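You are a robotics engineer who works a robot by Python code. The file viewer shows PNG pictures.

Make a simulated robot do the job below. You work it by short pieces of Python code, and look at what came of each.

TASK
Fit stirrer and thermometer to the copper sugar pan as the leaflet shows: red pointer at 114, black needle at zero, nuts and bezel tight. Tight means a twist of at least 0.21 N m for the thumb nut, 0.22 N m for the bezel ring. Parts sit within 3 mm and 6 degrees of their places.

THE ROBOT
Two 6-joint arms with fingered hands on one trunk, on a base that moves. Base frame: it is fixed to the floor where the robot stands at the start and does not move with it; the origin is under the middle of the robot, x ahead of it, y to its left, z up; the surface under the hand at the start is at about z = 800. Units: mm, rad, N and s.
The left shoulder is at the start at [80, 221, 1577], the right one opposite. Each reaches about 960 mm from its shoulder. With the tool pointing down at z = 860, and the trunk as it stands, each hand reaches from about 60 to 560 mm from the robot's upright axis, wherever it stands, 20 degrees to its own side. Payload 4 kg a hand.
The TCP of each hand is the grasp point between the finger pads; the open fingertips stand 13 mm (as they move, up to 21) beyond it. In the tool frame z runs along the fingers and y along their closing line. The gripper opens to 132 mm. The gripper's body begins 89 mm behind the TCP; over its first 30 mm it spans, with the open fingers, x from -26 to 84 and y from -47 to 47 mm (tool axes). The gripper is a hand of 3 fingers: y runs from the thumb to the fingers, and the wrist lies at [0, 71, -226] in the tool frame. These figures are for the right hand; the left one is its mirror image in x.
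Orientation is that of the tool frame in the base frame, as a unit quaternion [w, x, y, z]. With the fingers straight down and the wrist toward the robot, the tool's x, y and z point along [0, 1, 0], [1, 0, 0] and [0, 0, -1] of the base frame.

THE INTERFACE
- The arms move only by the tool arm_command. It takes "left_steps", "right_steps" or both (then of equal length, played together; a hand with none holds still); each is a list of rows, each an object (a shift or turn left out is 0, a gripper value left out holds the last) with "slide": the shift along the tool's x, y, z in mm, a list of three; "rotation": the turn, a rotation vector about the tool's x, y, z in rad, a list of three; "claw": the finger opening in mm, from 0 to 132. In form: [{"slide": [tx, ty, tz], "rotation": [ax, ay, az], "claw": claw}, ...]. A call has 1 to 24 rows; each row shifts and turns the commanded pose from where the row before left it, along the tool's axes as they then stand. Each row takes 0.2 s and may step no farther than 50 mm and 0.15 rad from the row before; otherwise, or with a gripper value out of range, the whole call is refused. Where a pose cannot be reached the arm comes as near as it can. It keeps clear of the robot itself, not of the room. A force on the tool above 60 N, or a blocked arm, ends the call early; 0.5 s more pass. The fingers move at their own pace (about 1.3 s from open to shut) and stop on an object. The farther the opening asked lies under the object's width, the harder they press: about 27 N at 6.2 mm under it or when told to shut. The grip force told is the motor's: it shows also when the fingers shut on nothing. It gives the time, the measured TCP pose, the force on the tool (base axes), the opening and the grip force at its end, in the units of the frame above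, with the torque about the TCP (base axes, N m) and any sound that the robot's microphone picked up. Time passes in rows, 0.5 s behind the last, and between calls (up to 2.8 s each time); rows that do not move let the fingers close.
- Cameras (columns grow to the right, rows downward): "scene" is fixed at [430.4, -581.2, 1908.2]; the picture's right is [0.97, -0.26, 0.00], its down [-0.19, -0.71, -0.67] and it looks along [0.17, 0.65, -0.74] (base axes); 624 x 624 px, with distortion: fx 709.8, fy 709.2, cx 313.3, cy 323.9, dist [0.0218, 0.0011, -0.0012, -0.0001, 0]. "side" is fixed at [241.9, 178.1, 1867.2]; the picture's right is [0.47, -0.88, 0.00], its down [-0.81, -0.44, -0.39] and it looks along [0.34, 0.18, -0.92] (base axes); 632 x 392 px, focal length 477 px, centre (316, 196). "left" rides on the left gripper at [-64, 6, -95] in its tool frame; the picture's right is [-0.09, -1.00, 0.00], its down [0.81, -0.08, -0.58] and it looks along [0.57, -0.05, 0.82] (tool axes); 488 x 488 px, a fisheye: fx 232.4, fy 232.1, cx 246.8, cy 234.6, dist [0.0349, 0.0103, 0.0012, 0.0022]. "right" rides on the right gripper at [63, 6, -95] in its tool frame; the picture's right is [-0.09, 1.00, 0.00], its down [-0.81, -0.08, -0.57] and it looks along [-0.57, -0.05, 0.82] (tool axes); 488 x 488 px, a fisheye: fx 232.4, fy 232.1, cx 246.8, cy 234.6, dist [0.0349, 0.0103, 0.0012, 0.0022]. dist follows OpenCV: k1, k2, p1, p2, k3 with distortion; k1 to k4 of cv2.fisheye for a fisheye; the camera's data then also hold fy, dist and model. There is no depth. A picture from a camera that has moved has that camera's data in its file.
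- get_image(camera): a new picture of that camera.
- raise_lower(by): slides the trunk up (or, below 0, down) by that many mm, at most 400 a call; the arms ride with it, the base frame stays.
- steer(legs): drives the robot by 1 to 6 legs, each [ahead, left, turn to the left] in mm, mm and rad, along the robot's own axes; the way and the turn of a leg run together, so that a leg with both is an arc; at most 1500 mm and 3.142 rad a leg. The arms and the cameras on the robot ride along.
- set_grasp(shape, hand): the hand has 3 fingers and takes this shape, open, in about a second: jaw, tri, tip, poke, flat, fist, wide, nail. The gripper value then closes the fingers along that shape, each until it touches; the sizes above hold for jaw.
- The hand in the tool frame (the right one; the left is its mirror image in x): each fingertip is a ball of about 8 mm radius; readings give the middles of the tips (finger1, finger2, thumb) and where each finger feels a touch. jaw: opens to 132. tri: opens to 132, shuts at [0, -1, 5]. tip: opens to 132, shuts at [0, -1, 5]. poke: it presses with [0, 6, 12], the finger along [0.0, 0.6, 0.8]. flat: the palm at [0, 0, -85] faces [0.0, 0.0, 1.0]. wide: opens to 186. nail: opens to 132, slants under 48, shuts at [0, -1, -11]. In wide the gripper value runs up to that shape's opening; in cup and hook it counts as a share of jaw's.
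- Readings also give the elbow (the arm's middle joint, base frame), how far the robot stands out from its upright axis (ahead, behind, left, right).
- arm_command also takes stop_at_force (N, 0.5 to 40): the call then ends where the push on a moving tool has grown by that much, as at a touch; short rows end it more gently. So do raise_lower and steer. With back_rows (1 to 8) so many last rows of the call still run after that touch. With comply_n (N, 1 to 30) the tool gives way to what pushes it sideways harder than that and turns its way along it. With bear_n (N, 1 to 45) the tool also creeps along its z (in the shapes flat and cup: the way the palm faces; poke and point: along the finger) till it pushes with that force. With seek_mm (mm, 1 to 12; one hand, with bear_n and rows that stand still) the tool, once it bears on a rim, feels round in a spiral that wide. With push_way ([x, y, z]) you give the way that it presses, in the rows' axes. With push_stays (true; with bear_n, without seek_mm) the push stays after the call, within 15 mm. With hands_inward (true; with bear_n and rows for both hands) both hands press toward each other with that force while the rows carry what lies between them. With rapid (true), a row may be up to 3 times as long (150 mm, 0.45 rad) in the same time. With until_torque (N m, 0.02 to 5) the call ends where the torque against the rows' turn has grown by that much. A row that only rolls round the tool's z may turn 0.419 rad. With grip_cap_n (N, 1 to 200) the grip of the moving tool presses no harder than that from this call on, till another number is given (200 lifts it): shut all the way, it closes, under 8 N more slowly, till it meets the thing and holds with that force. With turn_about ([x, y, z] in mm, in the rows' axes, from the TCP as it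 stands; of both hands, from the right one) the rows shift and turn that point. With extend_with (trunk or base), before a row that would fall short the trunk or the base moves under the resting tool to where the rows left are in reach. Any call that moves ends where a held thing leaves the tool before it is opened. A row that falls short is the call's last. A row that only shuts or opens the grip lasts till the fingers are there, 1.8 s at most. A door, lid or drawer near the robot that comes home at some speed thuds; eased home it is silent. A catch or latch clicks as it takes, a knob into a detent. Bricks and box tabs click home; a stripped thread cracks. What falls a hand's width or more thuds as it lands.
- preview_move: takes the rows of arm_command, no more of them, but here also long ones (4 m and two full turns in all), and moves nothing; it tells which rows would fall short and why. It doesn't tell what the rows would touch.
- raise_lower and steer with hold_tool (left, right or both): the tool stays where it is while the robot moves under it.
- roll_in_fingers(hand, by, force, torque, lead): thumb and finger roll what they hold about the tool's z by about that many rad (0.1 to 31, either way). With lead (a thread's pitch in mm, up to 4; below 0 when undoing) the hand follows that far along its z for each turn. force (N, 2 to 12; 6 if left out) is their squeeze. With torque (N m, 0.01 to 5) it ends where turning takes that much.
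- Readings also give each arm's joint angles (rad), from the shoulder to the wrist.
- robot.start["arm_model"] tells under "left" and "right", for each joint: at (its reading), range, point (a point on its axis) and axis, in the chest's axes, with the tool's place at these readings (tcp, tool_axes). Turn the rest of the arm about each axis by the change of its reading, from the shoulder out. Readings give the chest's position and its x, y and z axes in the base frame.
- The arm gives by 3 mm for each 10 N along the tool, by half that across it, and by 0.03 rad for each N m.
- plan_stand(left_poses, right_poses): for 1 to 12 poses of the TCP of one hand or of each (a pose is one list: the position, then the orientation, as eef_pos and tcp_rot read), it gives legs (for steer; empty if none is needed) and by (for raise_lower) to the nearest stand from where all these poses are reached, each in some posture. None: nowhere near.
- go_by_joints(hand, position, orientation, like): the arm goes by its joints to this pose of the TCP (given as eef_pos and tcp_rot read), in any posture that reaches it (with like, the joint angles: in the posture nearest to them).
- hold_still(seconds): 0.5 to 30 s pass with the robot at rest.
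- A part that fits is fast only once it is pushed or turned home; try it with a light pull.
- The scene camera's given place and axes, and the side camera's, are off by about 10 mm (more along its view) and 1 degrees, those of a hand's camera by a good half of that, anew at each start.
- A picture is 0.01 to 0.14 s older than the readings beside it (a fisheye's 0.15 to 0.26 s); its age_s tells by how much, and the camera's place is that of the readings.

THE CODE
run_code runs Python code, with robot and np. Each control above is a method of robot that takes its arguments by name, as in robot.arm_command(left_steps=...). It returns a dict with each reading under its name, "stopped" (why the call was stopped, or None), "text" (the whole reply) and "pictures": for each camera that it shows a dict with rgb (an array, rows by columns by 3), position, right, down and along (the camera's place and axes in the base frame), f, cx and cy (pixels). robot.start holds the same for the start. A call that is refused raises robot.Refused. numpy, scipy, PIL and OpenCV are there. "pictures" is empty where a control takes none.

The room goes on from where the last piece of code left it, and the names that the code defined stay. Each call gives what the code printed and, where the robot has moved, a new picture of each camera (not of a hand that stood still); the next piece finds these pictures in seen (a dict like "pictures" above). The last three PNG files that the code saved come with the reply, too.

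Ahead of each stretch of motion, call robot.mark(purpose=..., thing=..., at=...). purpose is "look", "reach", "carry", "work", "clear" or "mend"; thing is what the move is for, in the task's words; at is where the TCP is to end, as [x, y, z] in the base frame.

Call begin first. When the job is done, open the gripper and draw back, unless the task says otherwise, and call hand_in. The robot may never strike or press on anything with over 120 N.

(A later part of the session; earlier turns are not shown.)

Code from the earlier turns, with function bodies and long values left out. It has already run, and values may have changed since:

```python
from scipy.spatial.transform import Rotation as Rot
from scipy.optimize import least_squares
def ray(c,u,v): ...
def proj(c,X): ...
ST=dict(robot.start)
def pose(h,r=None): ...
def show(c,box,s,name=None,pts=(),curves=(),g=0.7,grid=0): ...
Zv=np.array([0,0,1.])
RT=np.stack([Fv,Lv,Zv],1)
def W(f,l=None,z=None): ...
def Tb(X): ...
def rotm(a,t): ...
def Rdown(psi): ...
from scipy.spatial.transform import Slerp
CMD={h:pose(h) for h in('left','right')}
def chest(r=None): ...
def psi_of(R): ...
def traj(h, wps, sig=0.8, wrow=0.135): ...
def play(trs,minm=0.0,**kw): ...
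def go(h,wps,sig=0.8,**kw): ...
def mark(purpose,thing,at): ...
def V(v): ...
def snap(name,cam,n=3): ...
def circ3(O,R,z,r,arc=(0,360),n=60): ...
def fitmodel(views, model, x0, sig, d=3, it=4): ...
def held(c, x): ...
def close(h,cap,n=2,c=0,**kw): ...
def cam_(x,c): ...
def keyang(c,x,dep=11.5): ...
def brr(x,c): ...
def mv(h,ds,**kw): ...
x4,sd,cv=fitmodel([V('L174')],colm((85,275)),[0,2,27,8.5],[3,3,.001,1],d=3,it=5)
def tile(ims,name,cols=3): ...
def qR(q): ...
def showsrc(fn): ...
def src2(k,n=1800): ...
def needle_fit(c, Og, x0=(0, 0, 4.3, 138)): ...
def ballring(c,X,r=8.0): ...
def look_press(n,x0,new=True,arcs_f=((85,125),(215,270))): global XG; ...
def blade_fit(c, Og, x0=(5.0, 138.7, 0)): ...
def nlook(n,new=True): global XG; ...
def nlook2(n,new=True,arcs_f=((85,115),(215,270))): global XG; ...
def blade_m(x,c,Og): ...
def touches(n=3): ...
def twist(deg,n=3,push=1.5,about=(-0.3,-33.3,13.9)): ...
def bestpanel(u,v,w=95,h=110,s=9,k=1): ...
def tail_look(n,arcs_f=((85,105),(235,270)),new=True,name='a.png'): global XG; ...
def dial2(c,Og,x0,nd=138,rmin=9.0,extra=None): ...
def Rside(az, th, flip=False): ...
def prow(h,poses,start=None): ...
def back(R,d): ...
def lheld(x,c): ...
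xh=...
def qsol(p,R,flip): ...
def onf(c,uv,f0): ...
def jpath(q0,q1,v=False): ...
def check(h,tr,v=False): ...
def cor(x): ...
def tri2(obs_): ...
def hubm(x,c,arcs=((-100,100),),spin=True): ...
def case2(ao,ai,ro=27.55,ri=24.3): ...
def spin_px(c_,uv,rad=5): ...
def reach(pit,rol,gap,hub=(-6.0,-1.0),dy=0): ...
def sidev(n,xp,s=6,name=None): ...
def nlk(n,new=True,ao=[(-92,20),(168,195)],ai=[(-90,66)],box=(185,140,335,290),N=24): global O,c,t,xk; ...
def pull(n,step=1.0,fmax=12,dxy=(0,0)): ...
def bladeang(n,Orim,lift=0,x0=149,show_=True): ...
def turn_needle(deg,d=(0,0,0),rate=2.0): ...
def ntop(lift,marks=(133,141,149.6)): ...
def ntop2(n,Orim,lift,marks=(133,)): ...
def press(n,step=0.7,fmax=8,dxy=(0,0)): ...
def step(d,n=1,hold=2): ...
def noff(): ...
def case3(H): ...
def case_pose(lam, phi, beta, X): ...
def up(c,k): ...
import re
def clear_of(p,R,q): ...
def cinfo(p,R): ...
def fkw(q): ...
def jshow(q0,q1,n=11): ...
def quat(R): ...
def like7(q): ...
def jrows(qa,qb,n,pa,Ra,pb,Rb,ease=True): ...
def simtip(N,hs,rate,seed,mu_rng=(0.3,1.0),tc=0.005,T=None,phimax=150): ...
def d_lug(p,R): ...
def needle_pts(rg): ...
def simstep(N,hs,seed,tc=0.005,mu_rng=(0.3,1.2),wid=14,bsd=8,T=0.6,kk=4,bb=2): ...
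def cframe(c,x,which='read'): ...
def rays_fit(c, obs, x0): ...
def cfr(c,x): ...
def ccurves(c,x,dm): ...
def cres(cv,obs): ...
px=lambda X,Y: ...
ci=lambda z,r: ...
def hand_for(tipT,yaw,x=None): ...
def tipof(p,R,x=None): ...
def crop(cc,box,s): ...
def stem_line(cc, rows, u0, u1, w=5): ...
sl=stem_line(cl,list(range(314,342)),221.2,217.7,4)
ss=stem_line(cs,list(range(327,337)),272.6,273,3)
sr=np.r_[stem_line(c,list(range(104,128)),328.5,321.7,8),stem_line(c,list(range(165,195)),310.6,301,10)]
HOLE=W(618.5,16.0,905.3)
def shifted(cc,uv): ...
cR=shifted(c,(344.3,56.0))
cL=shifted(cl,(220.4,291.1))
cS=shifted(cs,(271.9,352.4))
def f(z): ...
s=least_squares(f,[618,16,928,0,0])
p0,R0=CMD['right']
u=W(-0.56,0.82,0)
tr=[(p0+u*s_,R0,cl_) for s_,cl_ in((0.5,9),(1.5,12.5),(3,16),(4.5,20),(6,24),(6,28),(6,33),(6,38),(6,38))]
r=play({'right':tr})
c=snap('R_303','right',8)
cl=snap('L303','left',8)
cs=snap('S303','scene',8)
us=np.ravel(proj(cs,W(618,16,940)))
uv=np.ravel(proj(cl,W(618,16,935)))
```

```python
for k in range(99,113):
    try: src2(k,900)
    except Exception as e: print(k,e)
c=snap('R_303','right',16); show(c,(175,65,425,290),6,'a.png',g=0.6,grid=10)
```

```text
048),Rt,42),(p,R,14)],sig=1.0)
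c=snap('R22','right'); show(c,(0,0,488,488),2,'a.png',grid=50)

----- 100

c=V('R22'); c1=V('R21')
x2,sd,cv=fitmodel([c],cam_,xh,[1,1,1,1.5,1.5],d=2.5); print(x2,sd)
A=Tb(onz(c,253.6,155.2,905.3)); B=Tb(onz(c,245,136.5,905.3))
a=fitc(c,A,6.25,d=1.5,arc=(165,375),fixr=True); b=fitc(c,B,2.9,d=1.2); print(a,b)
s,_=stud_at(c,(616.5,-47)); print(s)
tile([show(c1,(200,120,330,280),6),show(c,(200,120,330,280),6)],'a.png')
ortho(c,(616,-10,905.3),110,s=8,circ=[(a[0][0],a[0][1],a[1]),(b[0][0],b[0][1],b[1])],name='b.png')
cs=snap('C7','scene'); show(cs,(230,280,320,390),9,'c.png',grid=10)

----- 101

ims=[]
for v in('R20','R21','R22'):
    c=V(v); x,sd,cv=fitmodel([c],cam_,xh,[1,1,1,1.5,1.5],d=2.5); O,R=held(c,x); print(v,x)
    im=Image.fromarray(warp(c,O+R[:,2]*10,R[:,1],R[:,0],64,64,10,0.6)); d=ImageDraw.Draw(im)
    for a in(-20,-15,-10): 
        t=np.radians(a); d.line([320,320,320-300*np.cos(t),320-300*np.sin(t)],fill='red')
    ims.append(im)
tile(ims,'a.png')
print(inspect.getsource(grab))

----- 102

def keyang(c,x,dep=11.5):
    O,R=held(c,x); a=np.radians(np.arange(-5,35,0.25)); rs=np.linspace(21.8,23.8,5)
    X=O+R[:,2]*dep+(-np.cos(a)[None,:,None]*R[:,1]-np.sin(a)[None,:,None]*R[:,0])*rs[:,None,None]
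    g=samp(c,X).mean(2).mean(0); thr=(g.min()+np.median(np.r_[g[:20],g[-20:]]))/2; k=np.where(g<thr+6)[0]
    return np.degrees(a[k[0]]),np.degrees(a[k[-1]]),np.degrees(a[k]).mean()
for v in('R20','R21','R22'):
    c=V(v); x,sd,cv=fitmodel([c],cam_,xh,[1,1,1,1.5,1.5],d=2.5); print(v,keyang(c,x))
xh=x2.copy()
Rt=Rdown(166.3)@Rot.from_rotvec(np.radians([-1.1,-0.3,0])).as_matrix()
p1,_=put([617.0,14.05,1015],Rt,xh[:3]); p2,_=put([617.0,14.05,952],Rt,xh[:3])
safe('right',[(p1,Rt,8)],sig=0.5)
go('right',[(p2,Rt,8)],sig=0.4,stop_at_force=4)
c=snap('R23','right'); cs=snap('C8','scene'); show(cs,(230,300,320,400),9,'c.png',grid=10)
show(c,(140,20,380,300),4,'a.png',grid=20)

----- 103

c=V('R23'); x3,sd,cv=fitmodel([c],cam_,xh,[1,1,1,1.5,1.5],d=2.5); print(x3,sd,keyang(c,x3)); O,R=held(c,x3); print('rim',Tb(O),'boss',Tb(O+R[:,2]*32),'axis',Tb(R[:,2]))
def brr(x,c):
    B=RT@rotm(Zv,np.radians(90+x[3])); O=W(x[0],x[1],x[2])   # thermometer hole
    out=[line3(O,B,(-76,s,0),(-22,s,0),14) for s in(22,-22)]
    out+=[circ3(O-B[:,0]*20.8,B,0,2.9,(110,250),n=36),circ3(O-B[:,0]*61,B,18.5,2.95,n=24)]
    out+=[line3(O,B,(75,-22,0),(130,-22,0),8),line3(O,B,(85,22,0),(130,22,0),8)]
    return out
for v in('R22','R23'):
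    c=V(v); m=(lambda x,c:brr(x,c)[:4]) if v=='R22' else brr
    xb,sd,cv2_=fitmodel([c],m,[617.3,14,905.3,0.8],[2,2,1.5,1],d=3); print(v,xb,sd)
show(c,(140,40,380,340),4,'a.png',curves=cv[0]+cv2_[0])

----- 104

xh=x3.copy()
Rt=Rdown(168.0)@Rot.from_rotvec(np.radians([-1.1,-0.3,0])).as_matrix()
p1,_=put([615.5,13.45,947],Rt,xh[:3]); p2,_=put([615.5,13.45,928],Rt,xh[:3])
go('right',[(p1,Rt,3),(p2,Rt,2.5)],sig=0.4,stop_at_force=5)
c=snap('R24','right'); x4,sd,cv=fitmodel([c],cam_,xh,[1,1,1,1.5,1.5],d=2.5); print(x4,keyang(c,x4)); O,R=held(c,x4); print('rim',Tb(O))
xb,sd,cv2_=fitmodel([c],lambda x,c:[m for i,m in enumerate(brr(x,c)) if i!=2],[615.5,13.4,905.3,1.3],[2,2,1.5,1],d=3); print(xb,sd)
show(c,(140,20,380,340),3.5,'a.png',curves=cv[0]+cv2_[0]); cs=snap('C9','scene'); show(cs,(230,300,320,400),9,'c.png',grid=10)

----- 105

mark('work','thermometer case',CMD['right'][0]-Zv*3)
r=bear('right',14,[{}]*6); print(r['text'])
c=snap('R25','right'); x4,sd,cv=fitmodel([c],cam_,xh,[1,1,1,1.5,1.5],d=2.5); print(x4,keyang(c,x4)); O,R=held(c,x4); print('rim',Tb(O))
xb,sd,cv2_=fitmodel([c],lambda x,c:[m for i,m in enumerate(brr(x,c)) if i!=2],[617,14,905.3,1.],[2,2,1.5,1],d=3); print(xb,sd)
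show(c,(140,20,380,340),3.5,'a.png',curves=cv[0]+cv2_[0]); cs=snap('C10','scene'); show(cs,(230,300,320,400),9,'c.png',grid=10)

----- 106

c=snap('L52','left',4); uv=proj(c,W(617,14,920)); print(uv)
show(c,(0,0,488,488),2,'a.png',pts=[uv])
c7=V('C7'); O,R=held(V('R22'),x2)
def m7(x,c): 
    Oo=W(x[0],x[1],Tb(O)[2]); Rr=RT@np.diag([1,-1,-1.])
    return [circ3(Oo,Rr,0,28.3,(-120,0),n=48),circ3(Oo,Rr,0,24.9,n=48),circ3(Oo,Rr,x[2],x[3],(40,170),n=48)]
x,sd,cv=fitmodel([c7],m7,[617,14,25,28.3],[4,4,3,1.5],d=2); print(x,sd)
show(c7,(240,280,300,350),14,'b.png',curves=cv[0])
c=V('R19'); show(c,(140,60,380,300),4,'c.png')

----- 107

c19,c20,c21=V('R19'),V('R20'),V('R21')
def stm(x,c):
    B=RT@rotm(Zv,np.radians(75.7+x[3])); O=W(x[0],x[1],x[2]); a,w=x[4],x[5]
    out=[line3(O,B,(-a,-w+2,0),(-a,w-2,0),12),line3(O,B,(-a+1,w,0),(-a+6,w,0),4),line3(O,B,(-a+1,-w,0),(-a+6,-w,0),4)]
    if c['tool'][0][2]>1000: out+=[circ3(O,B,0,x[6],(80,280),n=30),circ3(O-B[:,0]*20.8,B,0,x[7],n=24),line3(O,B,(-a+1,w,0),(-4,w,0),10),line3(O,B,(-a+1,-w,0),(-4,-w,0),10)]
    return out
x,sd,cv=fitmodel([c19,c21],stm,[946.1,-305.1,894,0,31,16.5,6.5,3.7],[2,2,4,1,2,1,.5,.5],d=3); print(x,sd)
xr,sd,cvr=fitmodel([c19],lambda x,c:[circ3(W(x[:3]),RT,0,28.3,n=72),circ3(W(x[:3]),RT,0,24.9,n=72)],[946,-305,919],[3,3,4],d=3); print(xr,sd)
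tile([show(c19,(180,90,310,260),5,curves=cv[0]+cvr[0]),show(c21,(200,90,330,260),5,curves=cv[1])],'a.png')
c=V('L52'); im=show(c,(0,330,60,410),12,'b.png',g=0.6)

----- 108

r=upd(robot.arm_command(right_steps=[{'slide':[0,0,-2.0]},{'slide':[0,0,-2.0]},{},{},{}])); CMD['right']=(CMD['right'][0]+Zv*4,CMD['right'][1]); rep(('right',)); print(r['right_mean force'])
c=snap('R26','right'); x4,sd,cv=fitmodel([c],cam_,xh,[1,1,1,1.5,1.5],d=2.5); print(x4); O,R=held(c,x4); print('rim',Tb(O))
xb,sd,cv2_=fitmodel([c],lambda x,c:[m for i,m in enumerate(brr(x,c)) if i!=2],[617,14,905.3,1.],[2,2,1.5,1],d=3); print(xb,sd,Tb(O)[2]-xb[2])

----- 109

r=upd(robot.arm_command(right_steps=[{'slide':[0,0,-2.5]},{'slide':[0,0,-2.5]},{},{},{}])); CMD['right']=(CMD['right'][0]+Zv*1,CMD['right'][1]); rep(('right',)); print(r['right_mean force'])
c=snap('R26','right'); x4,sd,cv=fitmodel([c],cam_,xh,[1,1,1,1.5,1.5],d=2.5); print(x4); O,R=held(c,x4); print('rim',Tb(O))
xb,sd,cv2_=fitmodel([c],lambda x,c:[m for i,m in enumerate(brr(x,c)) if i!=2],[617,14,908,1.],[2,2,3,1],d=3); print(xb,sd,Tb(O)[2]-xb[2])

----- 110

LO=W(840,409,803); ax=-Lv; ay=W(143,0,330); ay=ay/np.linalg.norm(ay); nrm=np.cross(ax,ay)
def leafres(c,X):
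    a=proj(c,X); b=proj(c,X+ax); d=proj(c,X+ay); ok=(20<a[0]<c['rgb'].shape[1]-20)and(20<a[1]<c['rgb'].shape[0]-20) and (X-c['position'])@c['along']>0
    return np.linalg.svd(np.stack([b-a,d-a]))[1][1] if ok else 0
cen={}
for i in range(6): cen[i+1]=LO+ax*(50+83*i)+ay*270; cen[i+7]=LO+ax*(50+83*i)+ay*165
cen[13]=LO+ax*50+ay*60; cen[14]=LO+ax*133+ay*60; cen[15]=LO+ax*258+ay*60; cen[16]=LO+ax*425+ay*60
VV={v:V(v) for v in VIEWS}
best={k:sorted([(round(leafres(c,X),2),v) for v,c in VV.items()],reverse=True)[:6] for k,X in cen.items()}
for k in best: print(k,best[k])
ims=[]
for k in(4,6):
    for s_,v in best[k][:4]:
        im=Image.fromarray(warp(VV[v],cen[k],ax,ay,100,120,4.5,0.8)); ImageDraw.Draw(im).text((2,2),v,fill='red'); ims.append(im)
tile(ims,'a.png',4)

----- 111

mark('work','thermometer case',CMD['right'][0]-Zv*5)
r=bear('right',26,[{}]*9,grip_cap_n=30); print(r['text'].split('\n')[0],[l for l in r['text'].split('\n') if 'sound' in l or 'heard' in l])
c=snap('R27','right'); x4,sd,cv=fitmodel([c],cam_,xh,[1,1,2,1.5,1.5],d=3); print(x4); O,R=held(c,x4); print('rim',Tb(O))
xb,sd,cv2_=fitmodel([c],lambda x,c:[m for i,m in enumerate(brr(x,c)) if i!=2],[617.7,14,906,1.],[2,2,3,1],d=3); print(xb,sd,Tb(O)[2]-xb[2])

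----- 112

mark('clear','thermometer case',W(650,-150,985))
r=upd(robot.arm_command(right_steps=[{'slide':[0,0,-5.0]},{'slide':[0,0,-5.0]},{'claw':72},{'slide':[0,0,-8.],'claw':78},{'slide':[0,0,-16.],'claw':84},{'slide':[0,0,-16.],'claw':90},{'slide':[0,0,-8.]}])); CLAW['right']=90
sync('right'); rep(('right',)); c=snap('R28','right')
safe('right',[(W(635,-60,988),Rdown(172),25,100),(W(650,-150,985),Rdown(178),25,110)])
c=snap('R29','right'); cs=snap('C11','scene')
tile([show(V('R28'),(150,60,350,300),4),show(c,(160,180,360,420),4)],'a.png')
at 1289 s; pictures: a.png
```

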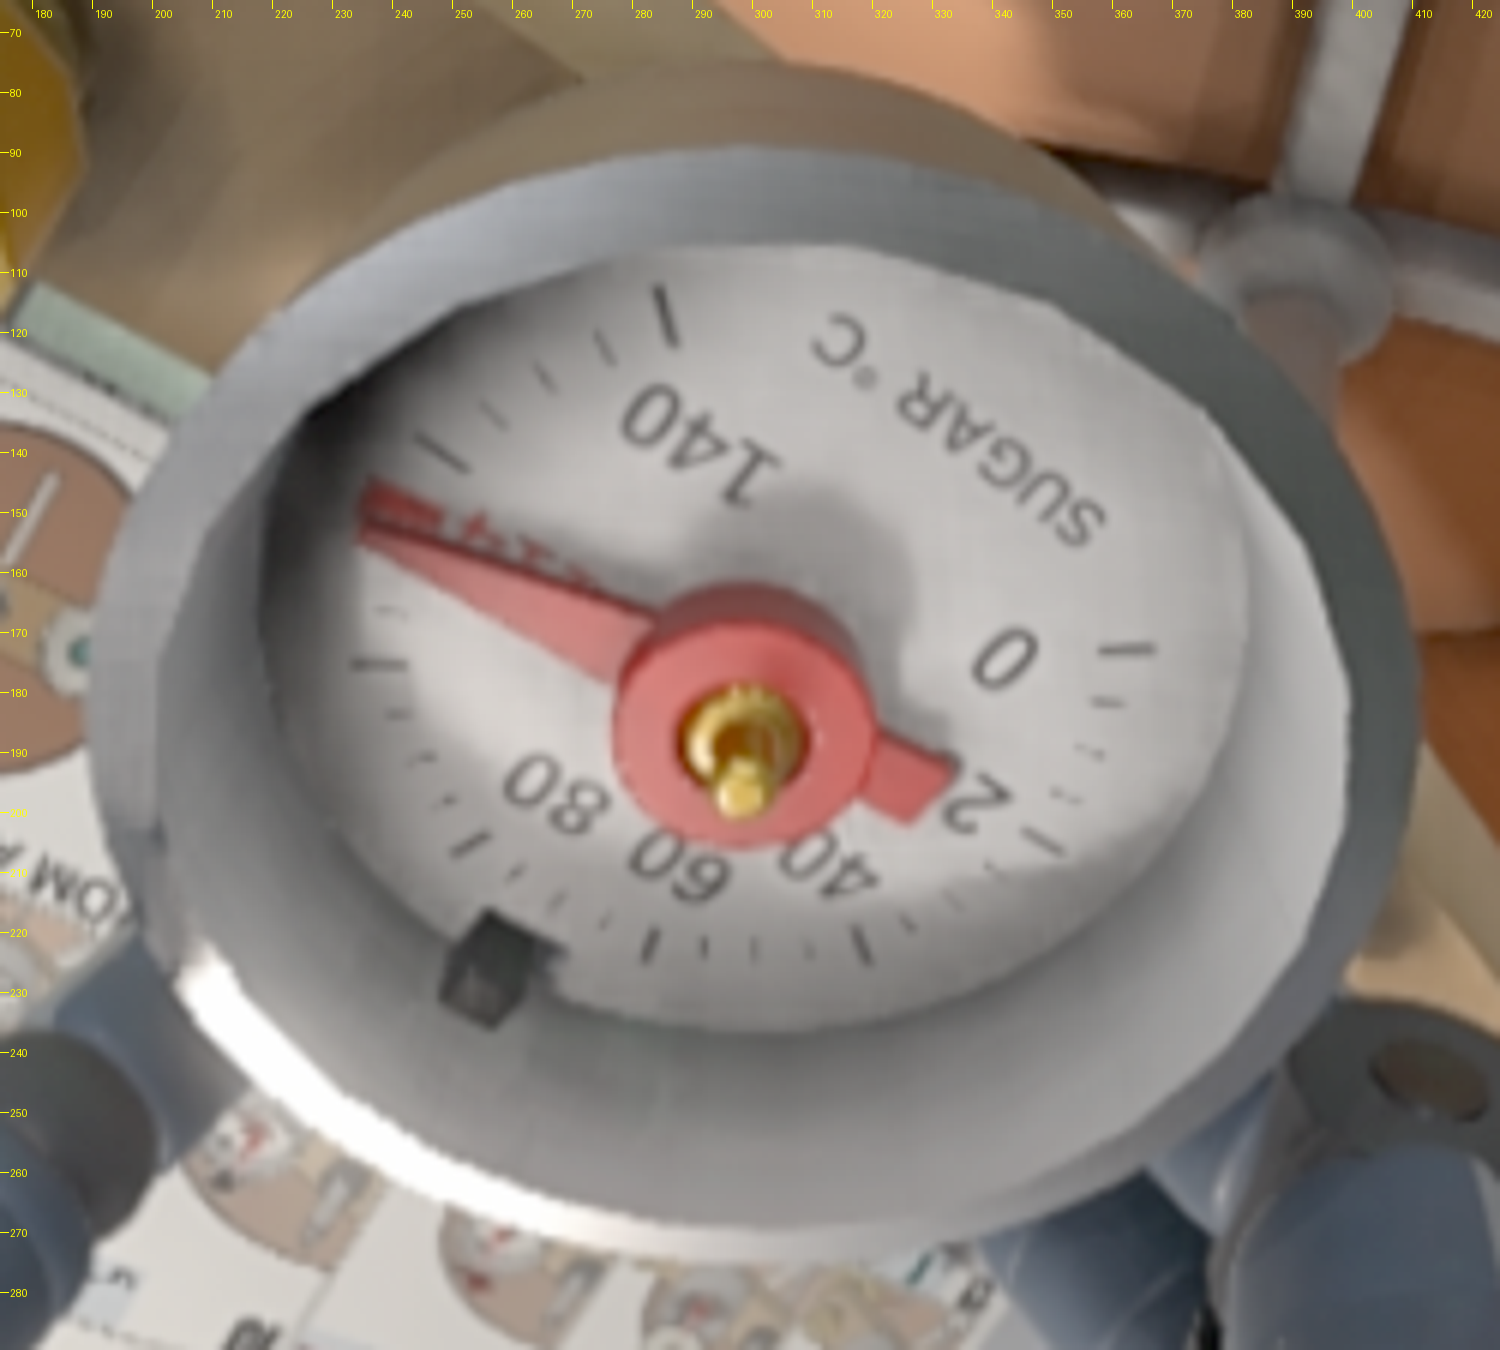

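```python
c=V('R_303'); px=lambda X,Y:(175+(X+.5)/6-.5,65+(Y+.5)/6-.5)
TK=np.array([px(*a) for a in[(1128,650),(1043,842),(862,945),(651,945),(471,845),(380,664),(442,453),(667,317)]])
ro=[px(*a) for a in[(750,146),(520,183),(300,298),(165,440),(92,680),(120,880),(300,1125),(500,1228),(780,1262),(1050,1222),(1300,1045),(1400,850),(1420,680),(1340,440),(1150,260),(950,172)]]
ri=[px(*a) for a in[(740,242),(520,288),(305,412),(200,540),(157,700),(175,880),(330,1092),(520,1188),(780,1228),(1050,1190),(1260,1035),(1335,830),(1350,690),(1260,480),(1050,303),(900,255)]]
def wfr(x): return W(x[:3]),RT@Rot.from_rotvec(np.radians([x[3],x[4],0])).as_matrix()@rotm(Zv,np.radians(x[5]))
def cir(O,B,z,r,n=240): t=np.linspace(0,2*np.pi,n); return O+B[:,2]*z+r*(np.outer(np.cos(t),B[:,0])+np.outer(np.sin(t),B[:,1]))
def f(z):
    O,B=wfr(z); a=np.radians(135-z[9]*20*np.arange(8)); T_=O-B[:,2]*z[7]+z[8]*(np.outer(np.cos(a),B[:,0])+np.outer(np.sin(a),B[:,1]))+B[:,0]*z[11]+B[:,1]*z[12]
    return np.r_[cres(dict(o=proj(c,cir(O,B,0,28.4)),i=proj(c,cir(O,B,0,z[6]))),[('o',*p) for p in ro]+[('i',*p) for p in ri]),(proj(c,T_)-TK).ravel()*2,np.ravel(proj(c,O-B[:,2]*z[10]))-px(740,797),z[11]*3,z[12]*3]
s=least_squares(f,[598,10,940,10,-25,0,24.87,15.8,19,1.929,4.6,0,0]); z=s.x; print(z.round(2),np.abs(s.fun).max().round(1)); XL=z[:6]; O,B=wfr(z)
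print('rim',Tb(O).round(1),'axis',Tb(B[:,2]).round(3),'tilt %.1f'%np.degrees(np.arccos(B[2,2])),'key dir',Tb(B[:,0]).round(2)); t=(Tb(O)[2]-905.3)/B[2,2]; print('axis at bridge top',Tb(O-B[:,2]*t).round(1),'at length %.1f'%t,'lowest bottom edge',Tb(cir(O,B,-27,28.4))[:,2].min() if False else min(Tb(x_)[2] for x_ in cir(O,B,-27,28.4)),'pin tip',Tb(O-B[:,1]*20.8-B[:,2]*37).round(1))
def onpl(uv,dep):
    d=ray(c,*uv); P0=O-B[:,2]*dep; X=c['position']+d*((P0-c['position'])@B[:,2])/(d@B[:,2]); return (X-O)@B
for dep in(11.5,12.0,12.5,13): 
    a=onpl(px(362,538),dep); b=onpl(px(930,795),dep); an=np.degrees(np.arctan2(a[1]-b[1],a[0]-b[0])); print(dep,a.round(1),b.round(1),'red angle %.1f'%an,'reads %.1f'%((135-an)/z[9]))
print('red hub top',[onpl(px(743,735),d_).round(1) for d_ in(8,9,10)])
```

```text
[591.61   5.3  939.4   11.3  -32.55   9.26  25.36  15.28  18.87   1.9    4.9   -0.15   0.19] 2.1
rim [591.6   5.3 939.4] axis [-0.54 -0.18  0.82] tilt 34.5 key dir [0.82 0.1  0.56]
axis at bridge top [613.7  13.  905.3] at length 41.4 lowest bottom edge 901.0672110495873 pin tip [615.3  -8.2 906.9]
11.5 [  2.9 -19.8 -11.5] [ -2.3   9.9 -11.5] red angle -80.1 reads 113.1
12.0 [  3.1 -19.8 -12. ] [ -2.1  10.2 -12. ] red angle -80.1 reads 113.1
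12.5 [  3.4 -19.7 -12.5] [ -1.9  10.4 -12.5] red angle -80.1 reads 113.1
13 [  3.7 -19.7 -13. ] [ -1.7  10.7 -13. ] red angle -80.1 reads 113.1
red hub top [array([-0.9, -0.9, -8. ]), array([-0.4, -0.5, -9. ]), array([  0.1,  -0.1, -10. ])]
at 1289 s; pictures: none, as the robot has not moved
```

```python
print(xh,x4); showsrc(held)
pc,Rc=chest()
def grip_pose(O,B,psi,dz):
    # hand along the case's axis; psi as it will be once the case stands seated
    Q=B@(RT@rotm(Zv,np.radians(-2))).T; R=Q@Rdown(psi); return O+R[:,2]*dz,R
O,B=wfr(XL)
for psi in(150,160,168,176):
    p,R=grip_pose(O,B,psi,7); print(psi,Tb(p).round(0),'psi now %.0f'%psi_of(R),qsol(p,R,False),qsol(W(618,16,925),Rdown(psi),False))
pg,Rg=grip_pose(O,B,166,7); ph=pg-Rg[:,2]*42
p0,R0=CMD['right']; Rm=Slerp([0,1],Rot.from_matrix([R0,Rg]))(0.45).as_matrix()
tr=traj('right',[(p0+W(0,0,38),R0,12,50),(W(615,12,990),Rm,14,68),(ph,Rg,14,78)],0.7)
def hand_pts(g):
    h_=g/2+8; k=45+g*0.22; P_=[]
    for x_,sg in((12,1),(-12,1),(0,-1)):
        a,b,d=np.array([x_,sg*h_,5]),np.array([x_,sg*(k+2),-45]),np.array([x_,sg*32,-90]); m_=(a+b)/2+[0,sg*3,8]; P_+=[a,(a+m_)/2,m_,(m_+b)/2,b,(b+d)/2]
    return np.array(P_+[[26,47,-89],[-26,47,-89],[26,-47,-89],[-26,-47,-89],[76,0,-92],[76,15,-92],[76,-15,-92]])
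def d_case(X,O,B):
    v=(X-O)@B; dr=np.hypot(v[:,0],v[:,1])-28.4; dz=np.maximum(v[:,2],-27-v[:,2]); return np.where((dr>0)&(dz>0),np.hypot(dr,dz),np.maximum(dr,dz))
for p,R,g in tr:
    X=p+hand_pts(g)@R.T; Q=np.array([Tb(x) for x in X]); dh=np.linalg.norm(np.c_[Q[:,:2]-[617,80],np.maximum(Q[:,2]-967,0)],axis=1).min(); dk=np.linalg.norm(np.c_[Q[:,:2]-[642,110],np.maximum(Q[:,2]-981,0)],axis=1).min()
    m,q=qsol(p,R,False); print(Tb(p).round(0),'%.0f'%g,'case %.0f hub %.0f knob %.0f'%(d_case(X,O,B).min()-9,dh-20,dk-17),'m %.2f'%m,q.round(2))
```

```text
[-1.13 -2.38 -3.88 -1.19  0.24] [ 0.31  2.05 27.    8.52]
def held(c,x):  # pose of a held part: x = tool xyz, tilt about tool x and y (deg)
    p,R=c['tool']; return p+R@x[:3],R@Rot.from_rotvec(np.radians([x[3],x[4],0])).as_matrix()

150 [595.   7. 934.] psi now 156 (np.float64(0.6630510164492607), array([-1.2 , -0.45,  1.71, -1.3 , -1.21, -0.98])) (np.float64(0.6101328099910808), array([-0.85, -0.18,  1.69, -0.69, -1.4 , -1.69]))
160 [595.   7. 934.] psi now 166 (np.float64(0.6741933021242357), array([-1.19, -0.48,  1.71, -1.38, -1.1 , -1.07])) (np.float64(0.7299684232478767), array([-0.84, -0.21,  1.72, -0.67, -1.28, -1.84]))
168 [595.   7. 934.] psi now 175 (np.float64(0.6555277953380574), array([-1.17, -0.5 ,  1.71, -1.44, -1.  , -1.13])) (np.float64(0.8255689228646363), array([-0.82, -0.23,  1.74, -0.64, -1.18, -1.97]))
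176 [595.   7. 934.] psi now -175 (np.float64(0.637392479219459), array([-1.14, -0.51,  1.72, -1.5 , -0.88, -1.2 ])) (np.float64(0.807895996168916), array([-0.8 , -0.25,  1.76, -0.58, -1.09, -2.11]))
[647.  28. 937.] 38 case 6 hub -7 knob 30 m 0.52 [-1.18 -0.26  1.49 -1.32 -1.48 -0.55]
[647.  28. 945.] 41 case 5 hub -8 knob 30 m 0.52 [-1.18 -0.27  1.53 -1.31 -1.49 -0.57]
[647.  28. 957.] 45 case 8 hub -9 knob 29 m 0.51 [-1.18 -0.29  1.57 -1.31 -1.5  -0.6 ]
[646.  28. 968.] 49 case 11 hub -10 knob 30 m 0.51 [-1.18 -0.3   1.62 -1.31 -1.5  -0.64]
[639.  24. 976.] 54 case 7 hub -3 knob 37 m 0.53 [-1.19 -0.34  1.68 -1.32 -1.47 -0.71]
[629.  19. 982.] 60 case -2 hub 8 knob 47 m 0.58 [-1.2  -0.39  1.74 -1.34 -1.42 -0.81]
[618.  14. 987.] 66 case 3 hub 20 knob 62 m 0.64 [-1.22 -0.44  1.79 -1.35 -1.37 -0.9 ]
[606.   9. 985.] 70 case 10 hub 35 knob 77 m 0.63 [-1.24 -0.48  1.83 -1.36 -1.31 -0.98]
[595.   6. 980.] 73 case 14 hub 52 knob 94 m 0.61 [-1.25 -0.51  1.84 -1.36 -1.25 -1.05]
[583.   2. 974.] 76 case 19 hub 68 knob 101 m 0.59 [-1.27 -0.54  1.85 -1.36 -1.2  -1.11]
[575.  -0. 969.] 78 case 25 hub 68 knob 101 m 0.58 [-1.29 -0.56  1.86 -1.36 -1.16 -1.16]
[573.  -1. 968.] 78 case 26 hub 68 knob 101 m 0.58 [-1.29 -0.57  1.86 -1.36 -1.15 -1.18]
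at 1289 s; pictures: none, as the robot has not moved
```

```python
def on_x(c,uv,x):
    p,R=c['tool']; o=(c['position']-p)@R; d=ray(c,*uv)@R; return o+d*(x-o[0])/d[0]
c5=V('R_295'); print('gap50 tips',c5['tips'][0],'DIP',on_x(c5,(367,202),20).round(0),'PIP',on_x(c5,(422,248),21).round(0),'thumb joints',on_x(c5,(113,293),10).round(0),on_x(c5,(172,252),6).round(0))
c3=V('R_303'); print('gap37 tips',c3['tips'][0],'PIP',on_x(c3,(411,244),21).round(0),'thumb',on_x(c3,(122,288),10).round(0))
c0=V('R_300'); print('gap12 tips',c0['tips'][0],'DIP',on_x(c0,(326,203),20).round(0),'PIP',on_x(c0,(392,242),21).round(0),'thumb',on_x(c0,(146,282),10).round(0))
cl=V('L303'); uv=np.ravel(proj(cl,W(615,55,940))); show(cl,(uv[0]-50,uv[1]-45,uv[0]+50,uv[1]+45),10,'a.png',g=0.5)
```

```text
gap50 tips [12.  33.3  4.5] DIP [ 20.  47. -14.] PIP [ 21.  53. -47.] thumb joints [ 10. -54. -48.] [  6. -39. -21.]
gap37 tips [11.7 27.   5.5] PIP [ 21.  49. -45.] thumb [ 10. -51. -46.]
gap12 tips [12.4  7.6  2.2] DIP [ 20.  28. -13.] PIP [ 21.  43. -43.] thumb [ 10. -42. -43.]
at 1289 s; pictures: a.png
```

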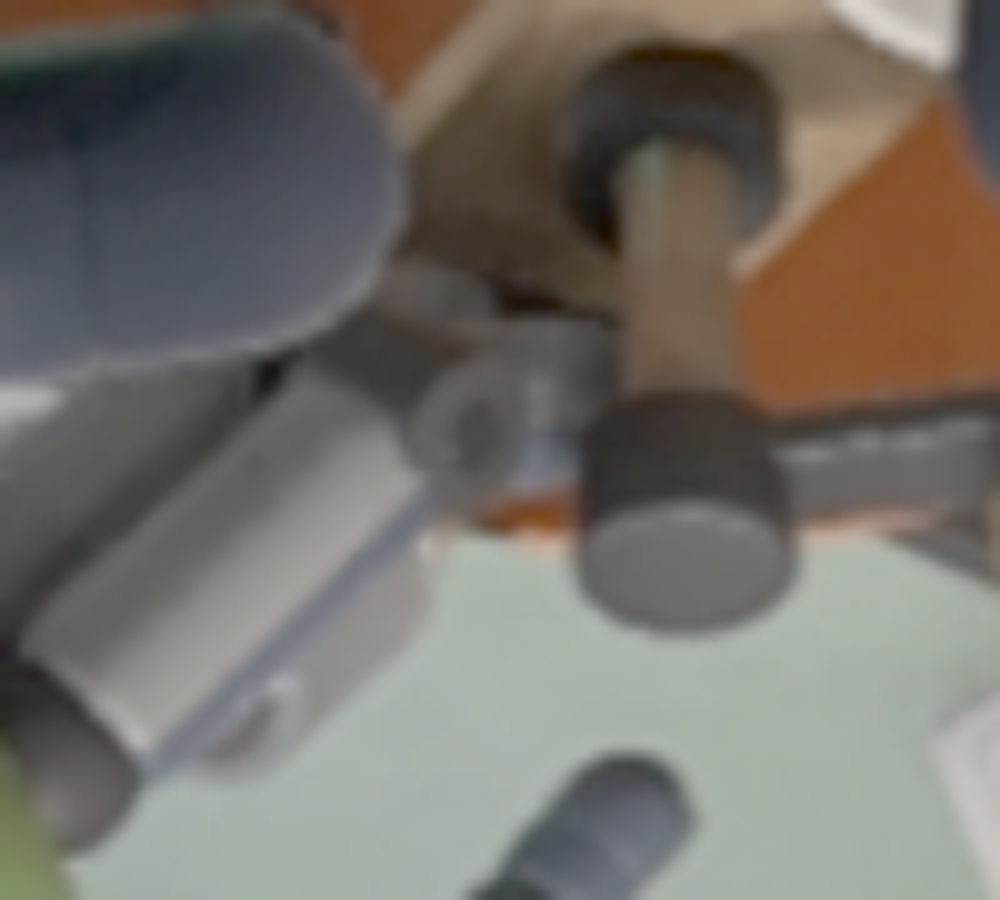

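```python
def hand_pts(g):
    ty=g/2+8.5; dip=np.interp(g,[0,12,50,132],[24,28,47,80]); pip=np.interp(g,[0,12,37,50,132],[40,43,49,53,72]); P_=[]
    for x_ in(12,-12):
        a,m_,b,d=np.array([x_,ty,5]),np.array([x_,dip,-14]),np.array([x_,pip,-46]),np.array([x_,36,-92]); P_+=[a,(a+m_)/2,m_,m_*.67+b*.33,m_*.33+b*.67,b,b*.67+d*.33,b*.33+d*.67]
    a,m_,b,d=np.array([0,-ty,4]),np.array([0,-ty-8,-20]),np.array([0,-pip-1,-47]),np.array([0,-33,-92]); P_+=[a,(a+m_)/2,m_,(m_+b)/2,b,(b+d)/2]
    return np.array(P_+[[x_,y_,-98] for x_ in(-18,18) for y_ in(-38,0,38)]+[[74,6,-95]])
def d_cyl(Q,cen,r,z0,z1):
    dr=np.linalg.norm(Q[:,:2]-cen,axis=1)-r; dz=np.maximum(Q[:,2]-z1,z0-Q[:,2]); return np.where((dr>0)&(dz>0),np.hypot(dr,dz),np.maximum(dr,dz))
def d_crank(Q): return np.min([d_cyl(Q,[617,79],5,900,955),d_cyl(Q,[617,79],11,905,917),d_cyl(Q,[617,80],10.5,951,967),d_cyl(Q,[629.5,95],6,952,962),d_cyl(Q,[642,110],8,952,981)],0)
def clr(p,R,g):
    X=p+hand_pts(g)@R.T; Q=X@RT; return d_case(X,O,B).min()-9.5,d_crank(Q).min()-9.5,d_cyl(Q,[617,-47],14,905,924).min()-9.5
print((np.array([W(1,2,3)])@RT).round(2),'now',np.round(clr(*pose('right'),37),1))
off=pose('right')[0]-CMD['right'][0]
def mk(z): return traj('right',[(p0+W(z[0],z[1],10),R0,7,z[6]),(p0+W(z[2],z[3],28),R0,11,z[7]),(p0+W(z[4],z[5],52),R0,14,52),(W(612,6,996),Rm,14,68),(ph,Rg,14,78)],0.5)
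best=None; rg=np.random.default_rng(0); z0=np.array([3,-2,6,-9,0,-14,34,36.])
for i in range(250):
    z=(z0 if best is None else best[1])+(rg.normal(0,1.5,8) if best else 0); C=np.array([clr(p+off,R,g) for p,R,g in mk(z)]); sc=-np.sum(np.exp(-C/2.5))-0.002*np.sum((z-z0)**2)*0.1
    if best is None or sc>best[0]: best=(sc,z,C)
print(best[1].round(1)); TR=mk(best[1])
for (p,R,g),C in zip(TR,best[2]): print(Tb(p).round(0),'%.0f'%g,C.round(1))
```

```text
[[1. 2. 3.]] now [ 1.6  1.  47.6]
[ 5.9 -2.  11.1 -7.7  3.9 -7.2 24.4 32.8]
[648.  28. 937.] 36 [ 1.5 -0.2 49.1]
[651.  27. 943.] 28 [-0.4  0.3 53.5]
[655.  24. 951.] 27 [ 1.8  1.9 58.9]
[657.  22. 962.] 32 [ 5.4  5.3 61.7]
[654.  21. 975.] 42 [11.2  6.3 66.5]
[648.  20. 986.] 53 [12.9  8.5 70.3]
[636.  15. 990.] 58 [ 3.7 12.9 65.8]
[623.  10. 993.] 63 [ 4.4 20.3 62.2]
[610.   6. 993.] 68 [13.2 33.1 60.5]
[599.   4. 987.] 71 [15.8 47.5 58.9]
[587.   1. 978.] 74 [17.3 63.3 60.3]
[577.  -1. 971.] 77 [22.6 71.3 62.8]
[573.  -1. 968.] 78 [25.4 69.5 60.8]
at 1289 s; pictures: none, as the robot has not moved
```

```python
mark('mend','grip the leaning thermometer case from above',ph)
r=play({'right':[(p0+W(1.0,-0.8,3),R0,34),(p0+W(4,-2,9),R0,29),(p0+W(8,-5,17),R0,27),(p0+W(11,-8,28),R0,30)]},stop_at_force=5); print(r['stopped'])
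if not r['stopped']:
    r=go('right',[(p0+W(6,-8,58),R0,14,52),(W(612,6,1002),Rm,16,68),(ph,Rg,14,78)],sig=0.5); print(r['stopped'])
c=snap('R_304','right',10); cl=snap('L304','left',6); cs=snap('S304','scene',6)
def casefit(c,x0,arcs=(0,360),d=4):
    def m(x,c):
        O_,B_=wfr(np.r_[x,x0[5]]); return [circ3(O_,B_,0,28.4,arcs,n=72),circ3(O_,B_,0,25.0,arcs,n=72)]
    x,sd,cv=fitmodel([c],m,x0[:5],[3,3,3,4,4],d=d,it=6); return np.r_[x,x0[5]],sd,cv
x,sd,cv=casefit(c,XL); print(x.round(1),sd.round(2)); uv=np.ravel(proj(c,W(x[:3])))
show(c,(uv[0]-90,uv[1]-90,uv[0]+90,uv[1]+90),6,'a.png',curves=cv[0])
```

```text
right T [659.   20.4 963.1] psi 124.8 tilt 47.3 d_cmd [1.1 0.1 0.2] 0.3 deg F [-0.1 -0.9  0.8] Tq [-0.01 -0.01  0.03] gap 30.8 grip 0.1
None
right T [573.9  -0.4 968.9] psi 172.8 tilt 34.6 d_cmd [1.  0.8 0.6] 0.5 deg F [-0.9 -0.3  0.5] Tq [ 0.01 -0.04 -0.03] gap 77.0 grip 0.1
None
[590.6   5.1 938.7  10.3 -33.2   9.3] [0.15 0.17 0.21 0.43 0.43]
at 1293 s; pictures: scene, right, side, a.png
```

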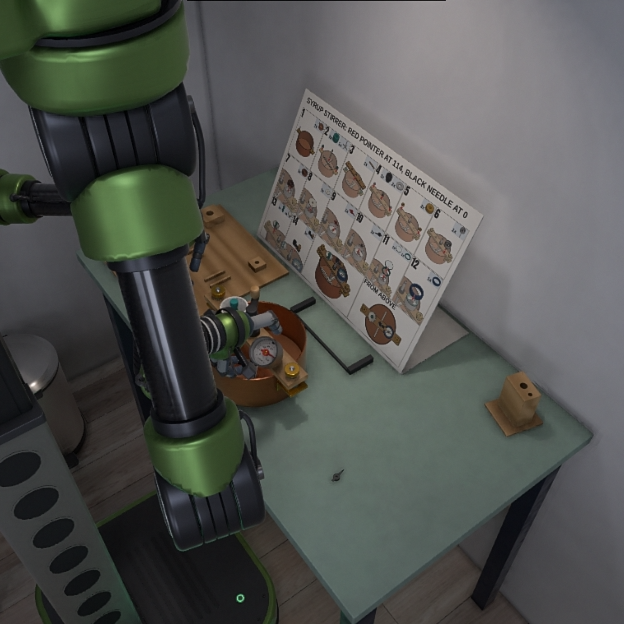

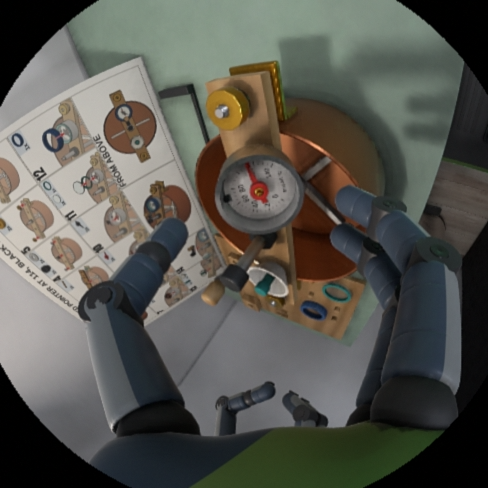

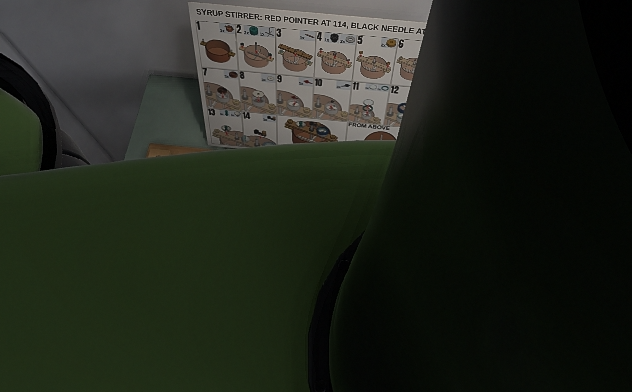

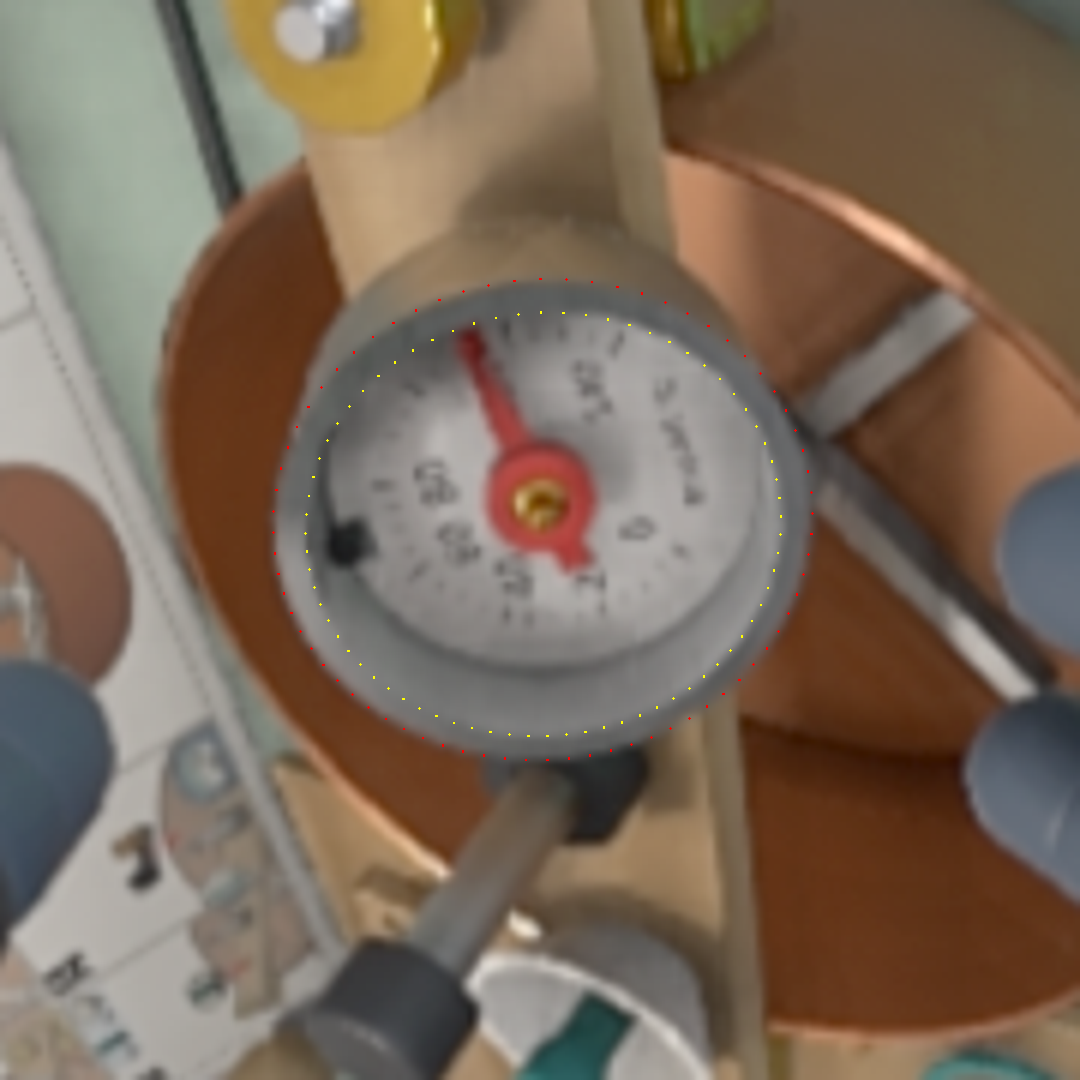

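```python
XL=x; O,B=wfr(XL); pg,Rg=grip_pose(O,B,166,5.5); pg=pg-Rg@np.array([0.3,0.5,0])*0
mark('mend','grip the leaning thermometer case from above',pg)
r=go('right',[(pg-Rg[:,2]*12,Rg,12,72),(pg,Rg,6,66)],sig=0.5); print(r['stopped'])
r=close('right',14)
c=snap('R_305','right',10)
def heldfit(c,x0,d=4):
    def m(x,c):
        O_,R_=held(c,x); return [circ3(O_,R_,0,28.4,[(-55,55),(135,225)],n=72),circ3(O_,R_,0,25.0,[(-65,65),(120,240)],n=72)]
    return fitmodel([c],m,x0,[2,2,2,4,4],d=d,it=6)
xh2,sd,cv=heldfit(c,[0,0,-5.5,0,0]); print(xh2.round(1),sd.round(2)); uv=np.ravel(proj(c,held(c,xh2)[0]))
show(c,(uv[0]-90,uv[1]-90,uv[0]+90,uv[1]+90),6,'a.png',curves=cv[0],grid=10)
```

```text
right T [593.3   3.6 937. ] psi 173.0 tilt 34.7 d_cmd [-0.3 -2.4  2.9] 0.3 deg F [ 0.8 -0.2  0. ] Tq [-0.01 -0.04  0.01] gap 66.5 grip 0.1
None
right T [593.7   3.7 936.7] psi 173.0 tilt 34.6 d_cmd [ 0.1 -2.4  2.6] 0.3 deg F [ 1.8 -0.9 -0.1] Tq [-0.01  0.    0.02] gap 48.1 grip 14.2
[[12.0, 32.0, 5.5], [-12.3, 32.6, 4.9], [-0.5, -33.1, 5.0]] [[9.8, 26.4, 5.7], [-9.5, 26.1, 5.1], [0.0, -26.7, 3.7]]
[-0.4  1.  -4.5  0.6 -0.6] [0.21 0.07 0.37 0.34 0.44]
at 1296 s; pictures: scene, right, side, a.png
```

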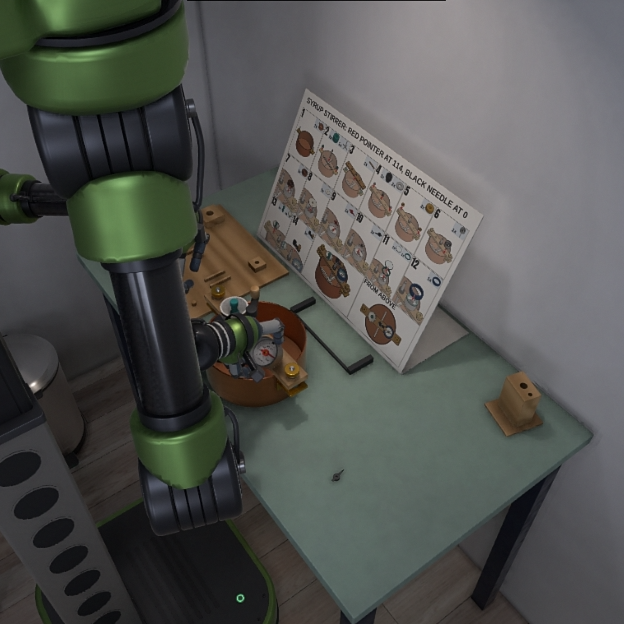

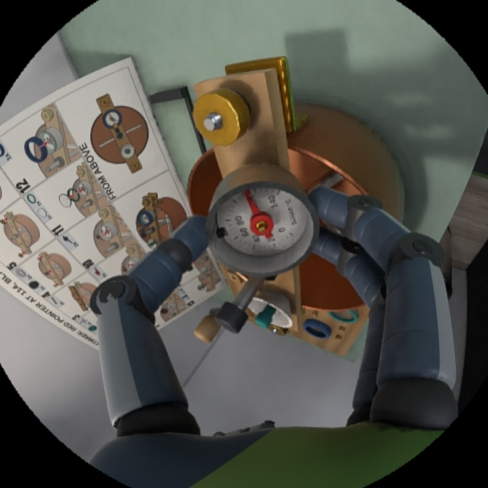

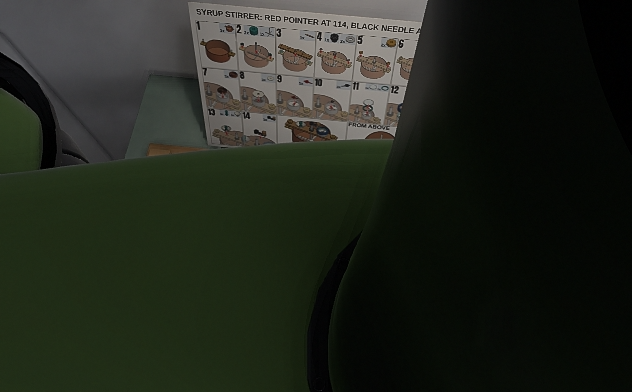

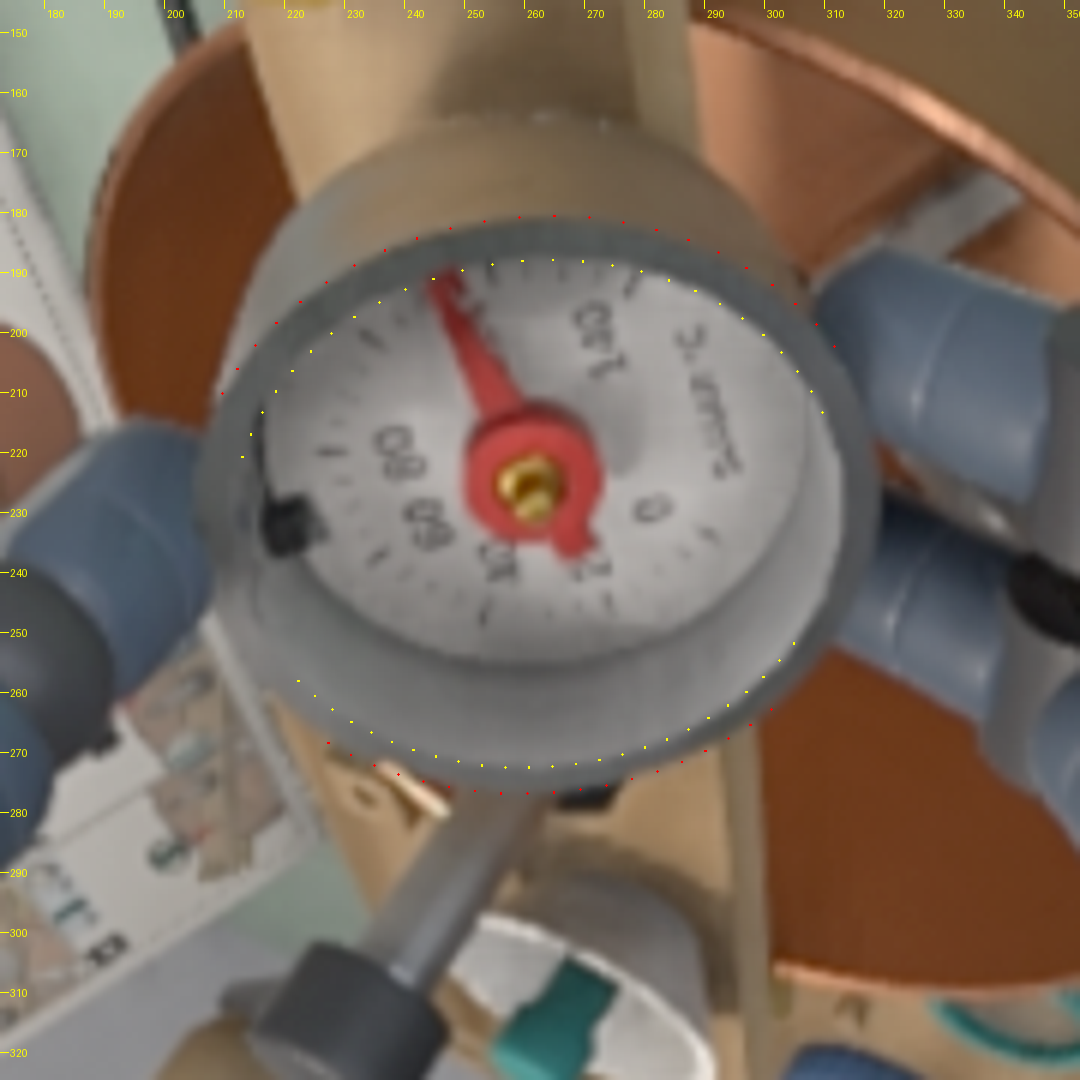

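```python
c=V('R_305'); c27=V('R27'); x27=fitmodel([c27],cam_,xh,[1,1,2,1.5,1.5],d=3)[0]
k0=keyang(c27,x27); k1=keyang(c,xh2); print('key then',np.round(k0,1),'psi then',psi_of(c27['read'][1]),'key now',np.round(k1,1)); print('rim then',Tb(held(c27,x27)[0]))
# key direction on the table when seated, and the hand heading that gives it now
psiS=psi_of(c27['read'][1])+(k0[2]-k1[2]); print('psi for seating',psiS)
Rt=Rdown(psiS)@Rot.from_rotvec(np.radians([-xh2[3],-xh2[4],0])).as_matrix()
p0,R0=CMD['right']; Oc,Rcase=held(c,xh2); Hm=W(617.5,15.2,900); L0=(Hm-Oc)@Rcase[:,2]; e0=Oc+Rcase[:,2]*L0-Hm; print('length',L0,'axis off the hole',Tb(e0).round(1))
sl_=Slerp([0,1],Rot.from_matrix([R0,Rt])); tr=[]
for s_,dl in((0.04,2.0),(0.14,4),(0.3,5),(0.48,5.5),(0.66,5.5),(0.83,5.5),(0.95,5.5),(1,5.5)):
    R=sl_(s_).as_matrix(); ax=R@Rot.from_rotvec(np.radians([xh2[3],xh2[4],0])).as_matrix()[:,2]; rim=Hm+e0*(1-s_)-ax*(L0+dl); tr.append((rim-R@xh2[:3],R,0))
print([Tb(t[0]).round(0) for t in tr])
assert abs(psiS-166)<8
mark('mend','stand the thermometer case upright in the bridge',tr[-1][0])
r=play({'right':tr},stop_at_force=8); print(r['stopped'])
c=snap('R_306','right',10); cl=snap('L306','left',8)
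xh2,sd,cv=heldfit(c,xh2); O,R=held(c,xh2); print(xh2.round(1),'rim',Tb(O).round(1),'boss',Tb(O+R[:,2]*38).round(1),'axis',Tb(R[:,2]).round(3),np.round(keyang(c,xh2),1))
xb,sd,cv2_=fitmodel([c],lambda x,c:brr(x,c)[:3],[617.5,15.2,905.3,0.],[2,2,1.0,1],d=3); print(xb.round(2),sd.round(2))
show(c,(140,20,380,300),4.5,'a.png',curves=cv[0]+cv2_[0])
```

```text
key then [ 5.5 24.  14.8] psi then 167.8213375378182 key now [ 1.8 17.5  9.6]
rim then [621.13  16.4  932.2 ]
psi for seating 172.9463375378182
length 47.13147551060411 axis off the hole [-1.2 -1.  -1. ]
[array([593.,   6., 936.]), array([595.,   7., 940.]), array([598.,   8., 943.]), array([603.,  10., 945.]), array([608.,  11., 947.]), array([613.,  13., 948.]), array([617.,  14., 948.]), array([618.,  15., 948.])]
right T [617.7  14.5 948.9] psi 173.1 tilt 1.0 d_cmd [-0.7 -0.1  0.7] 0.2 deg F [ 0.7 -0.2 -0.6] Tq [ 0.03 -0.03  0.  ] gap 48.1 grip 14.0
None
[-0.3  1.1 -4.3 -0.  -0.4] rim [617.5  15.1 952.5] boss [617.   15.  914.5] axis [-0.01 -0.   -1.  ] [ 2.  17.5  9.8]
[618.14  15.45 904.93   1.14] [0.17 0.16 0.39 0.19]
at 1299 s; pictures: scene, right, side, a.png
```

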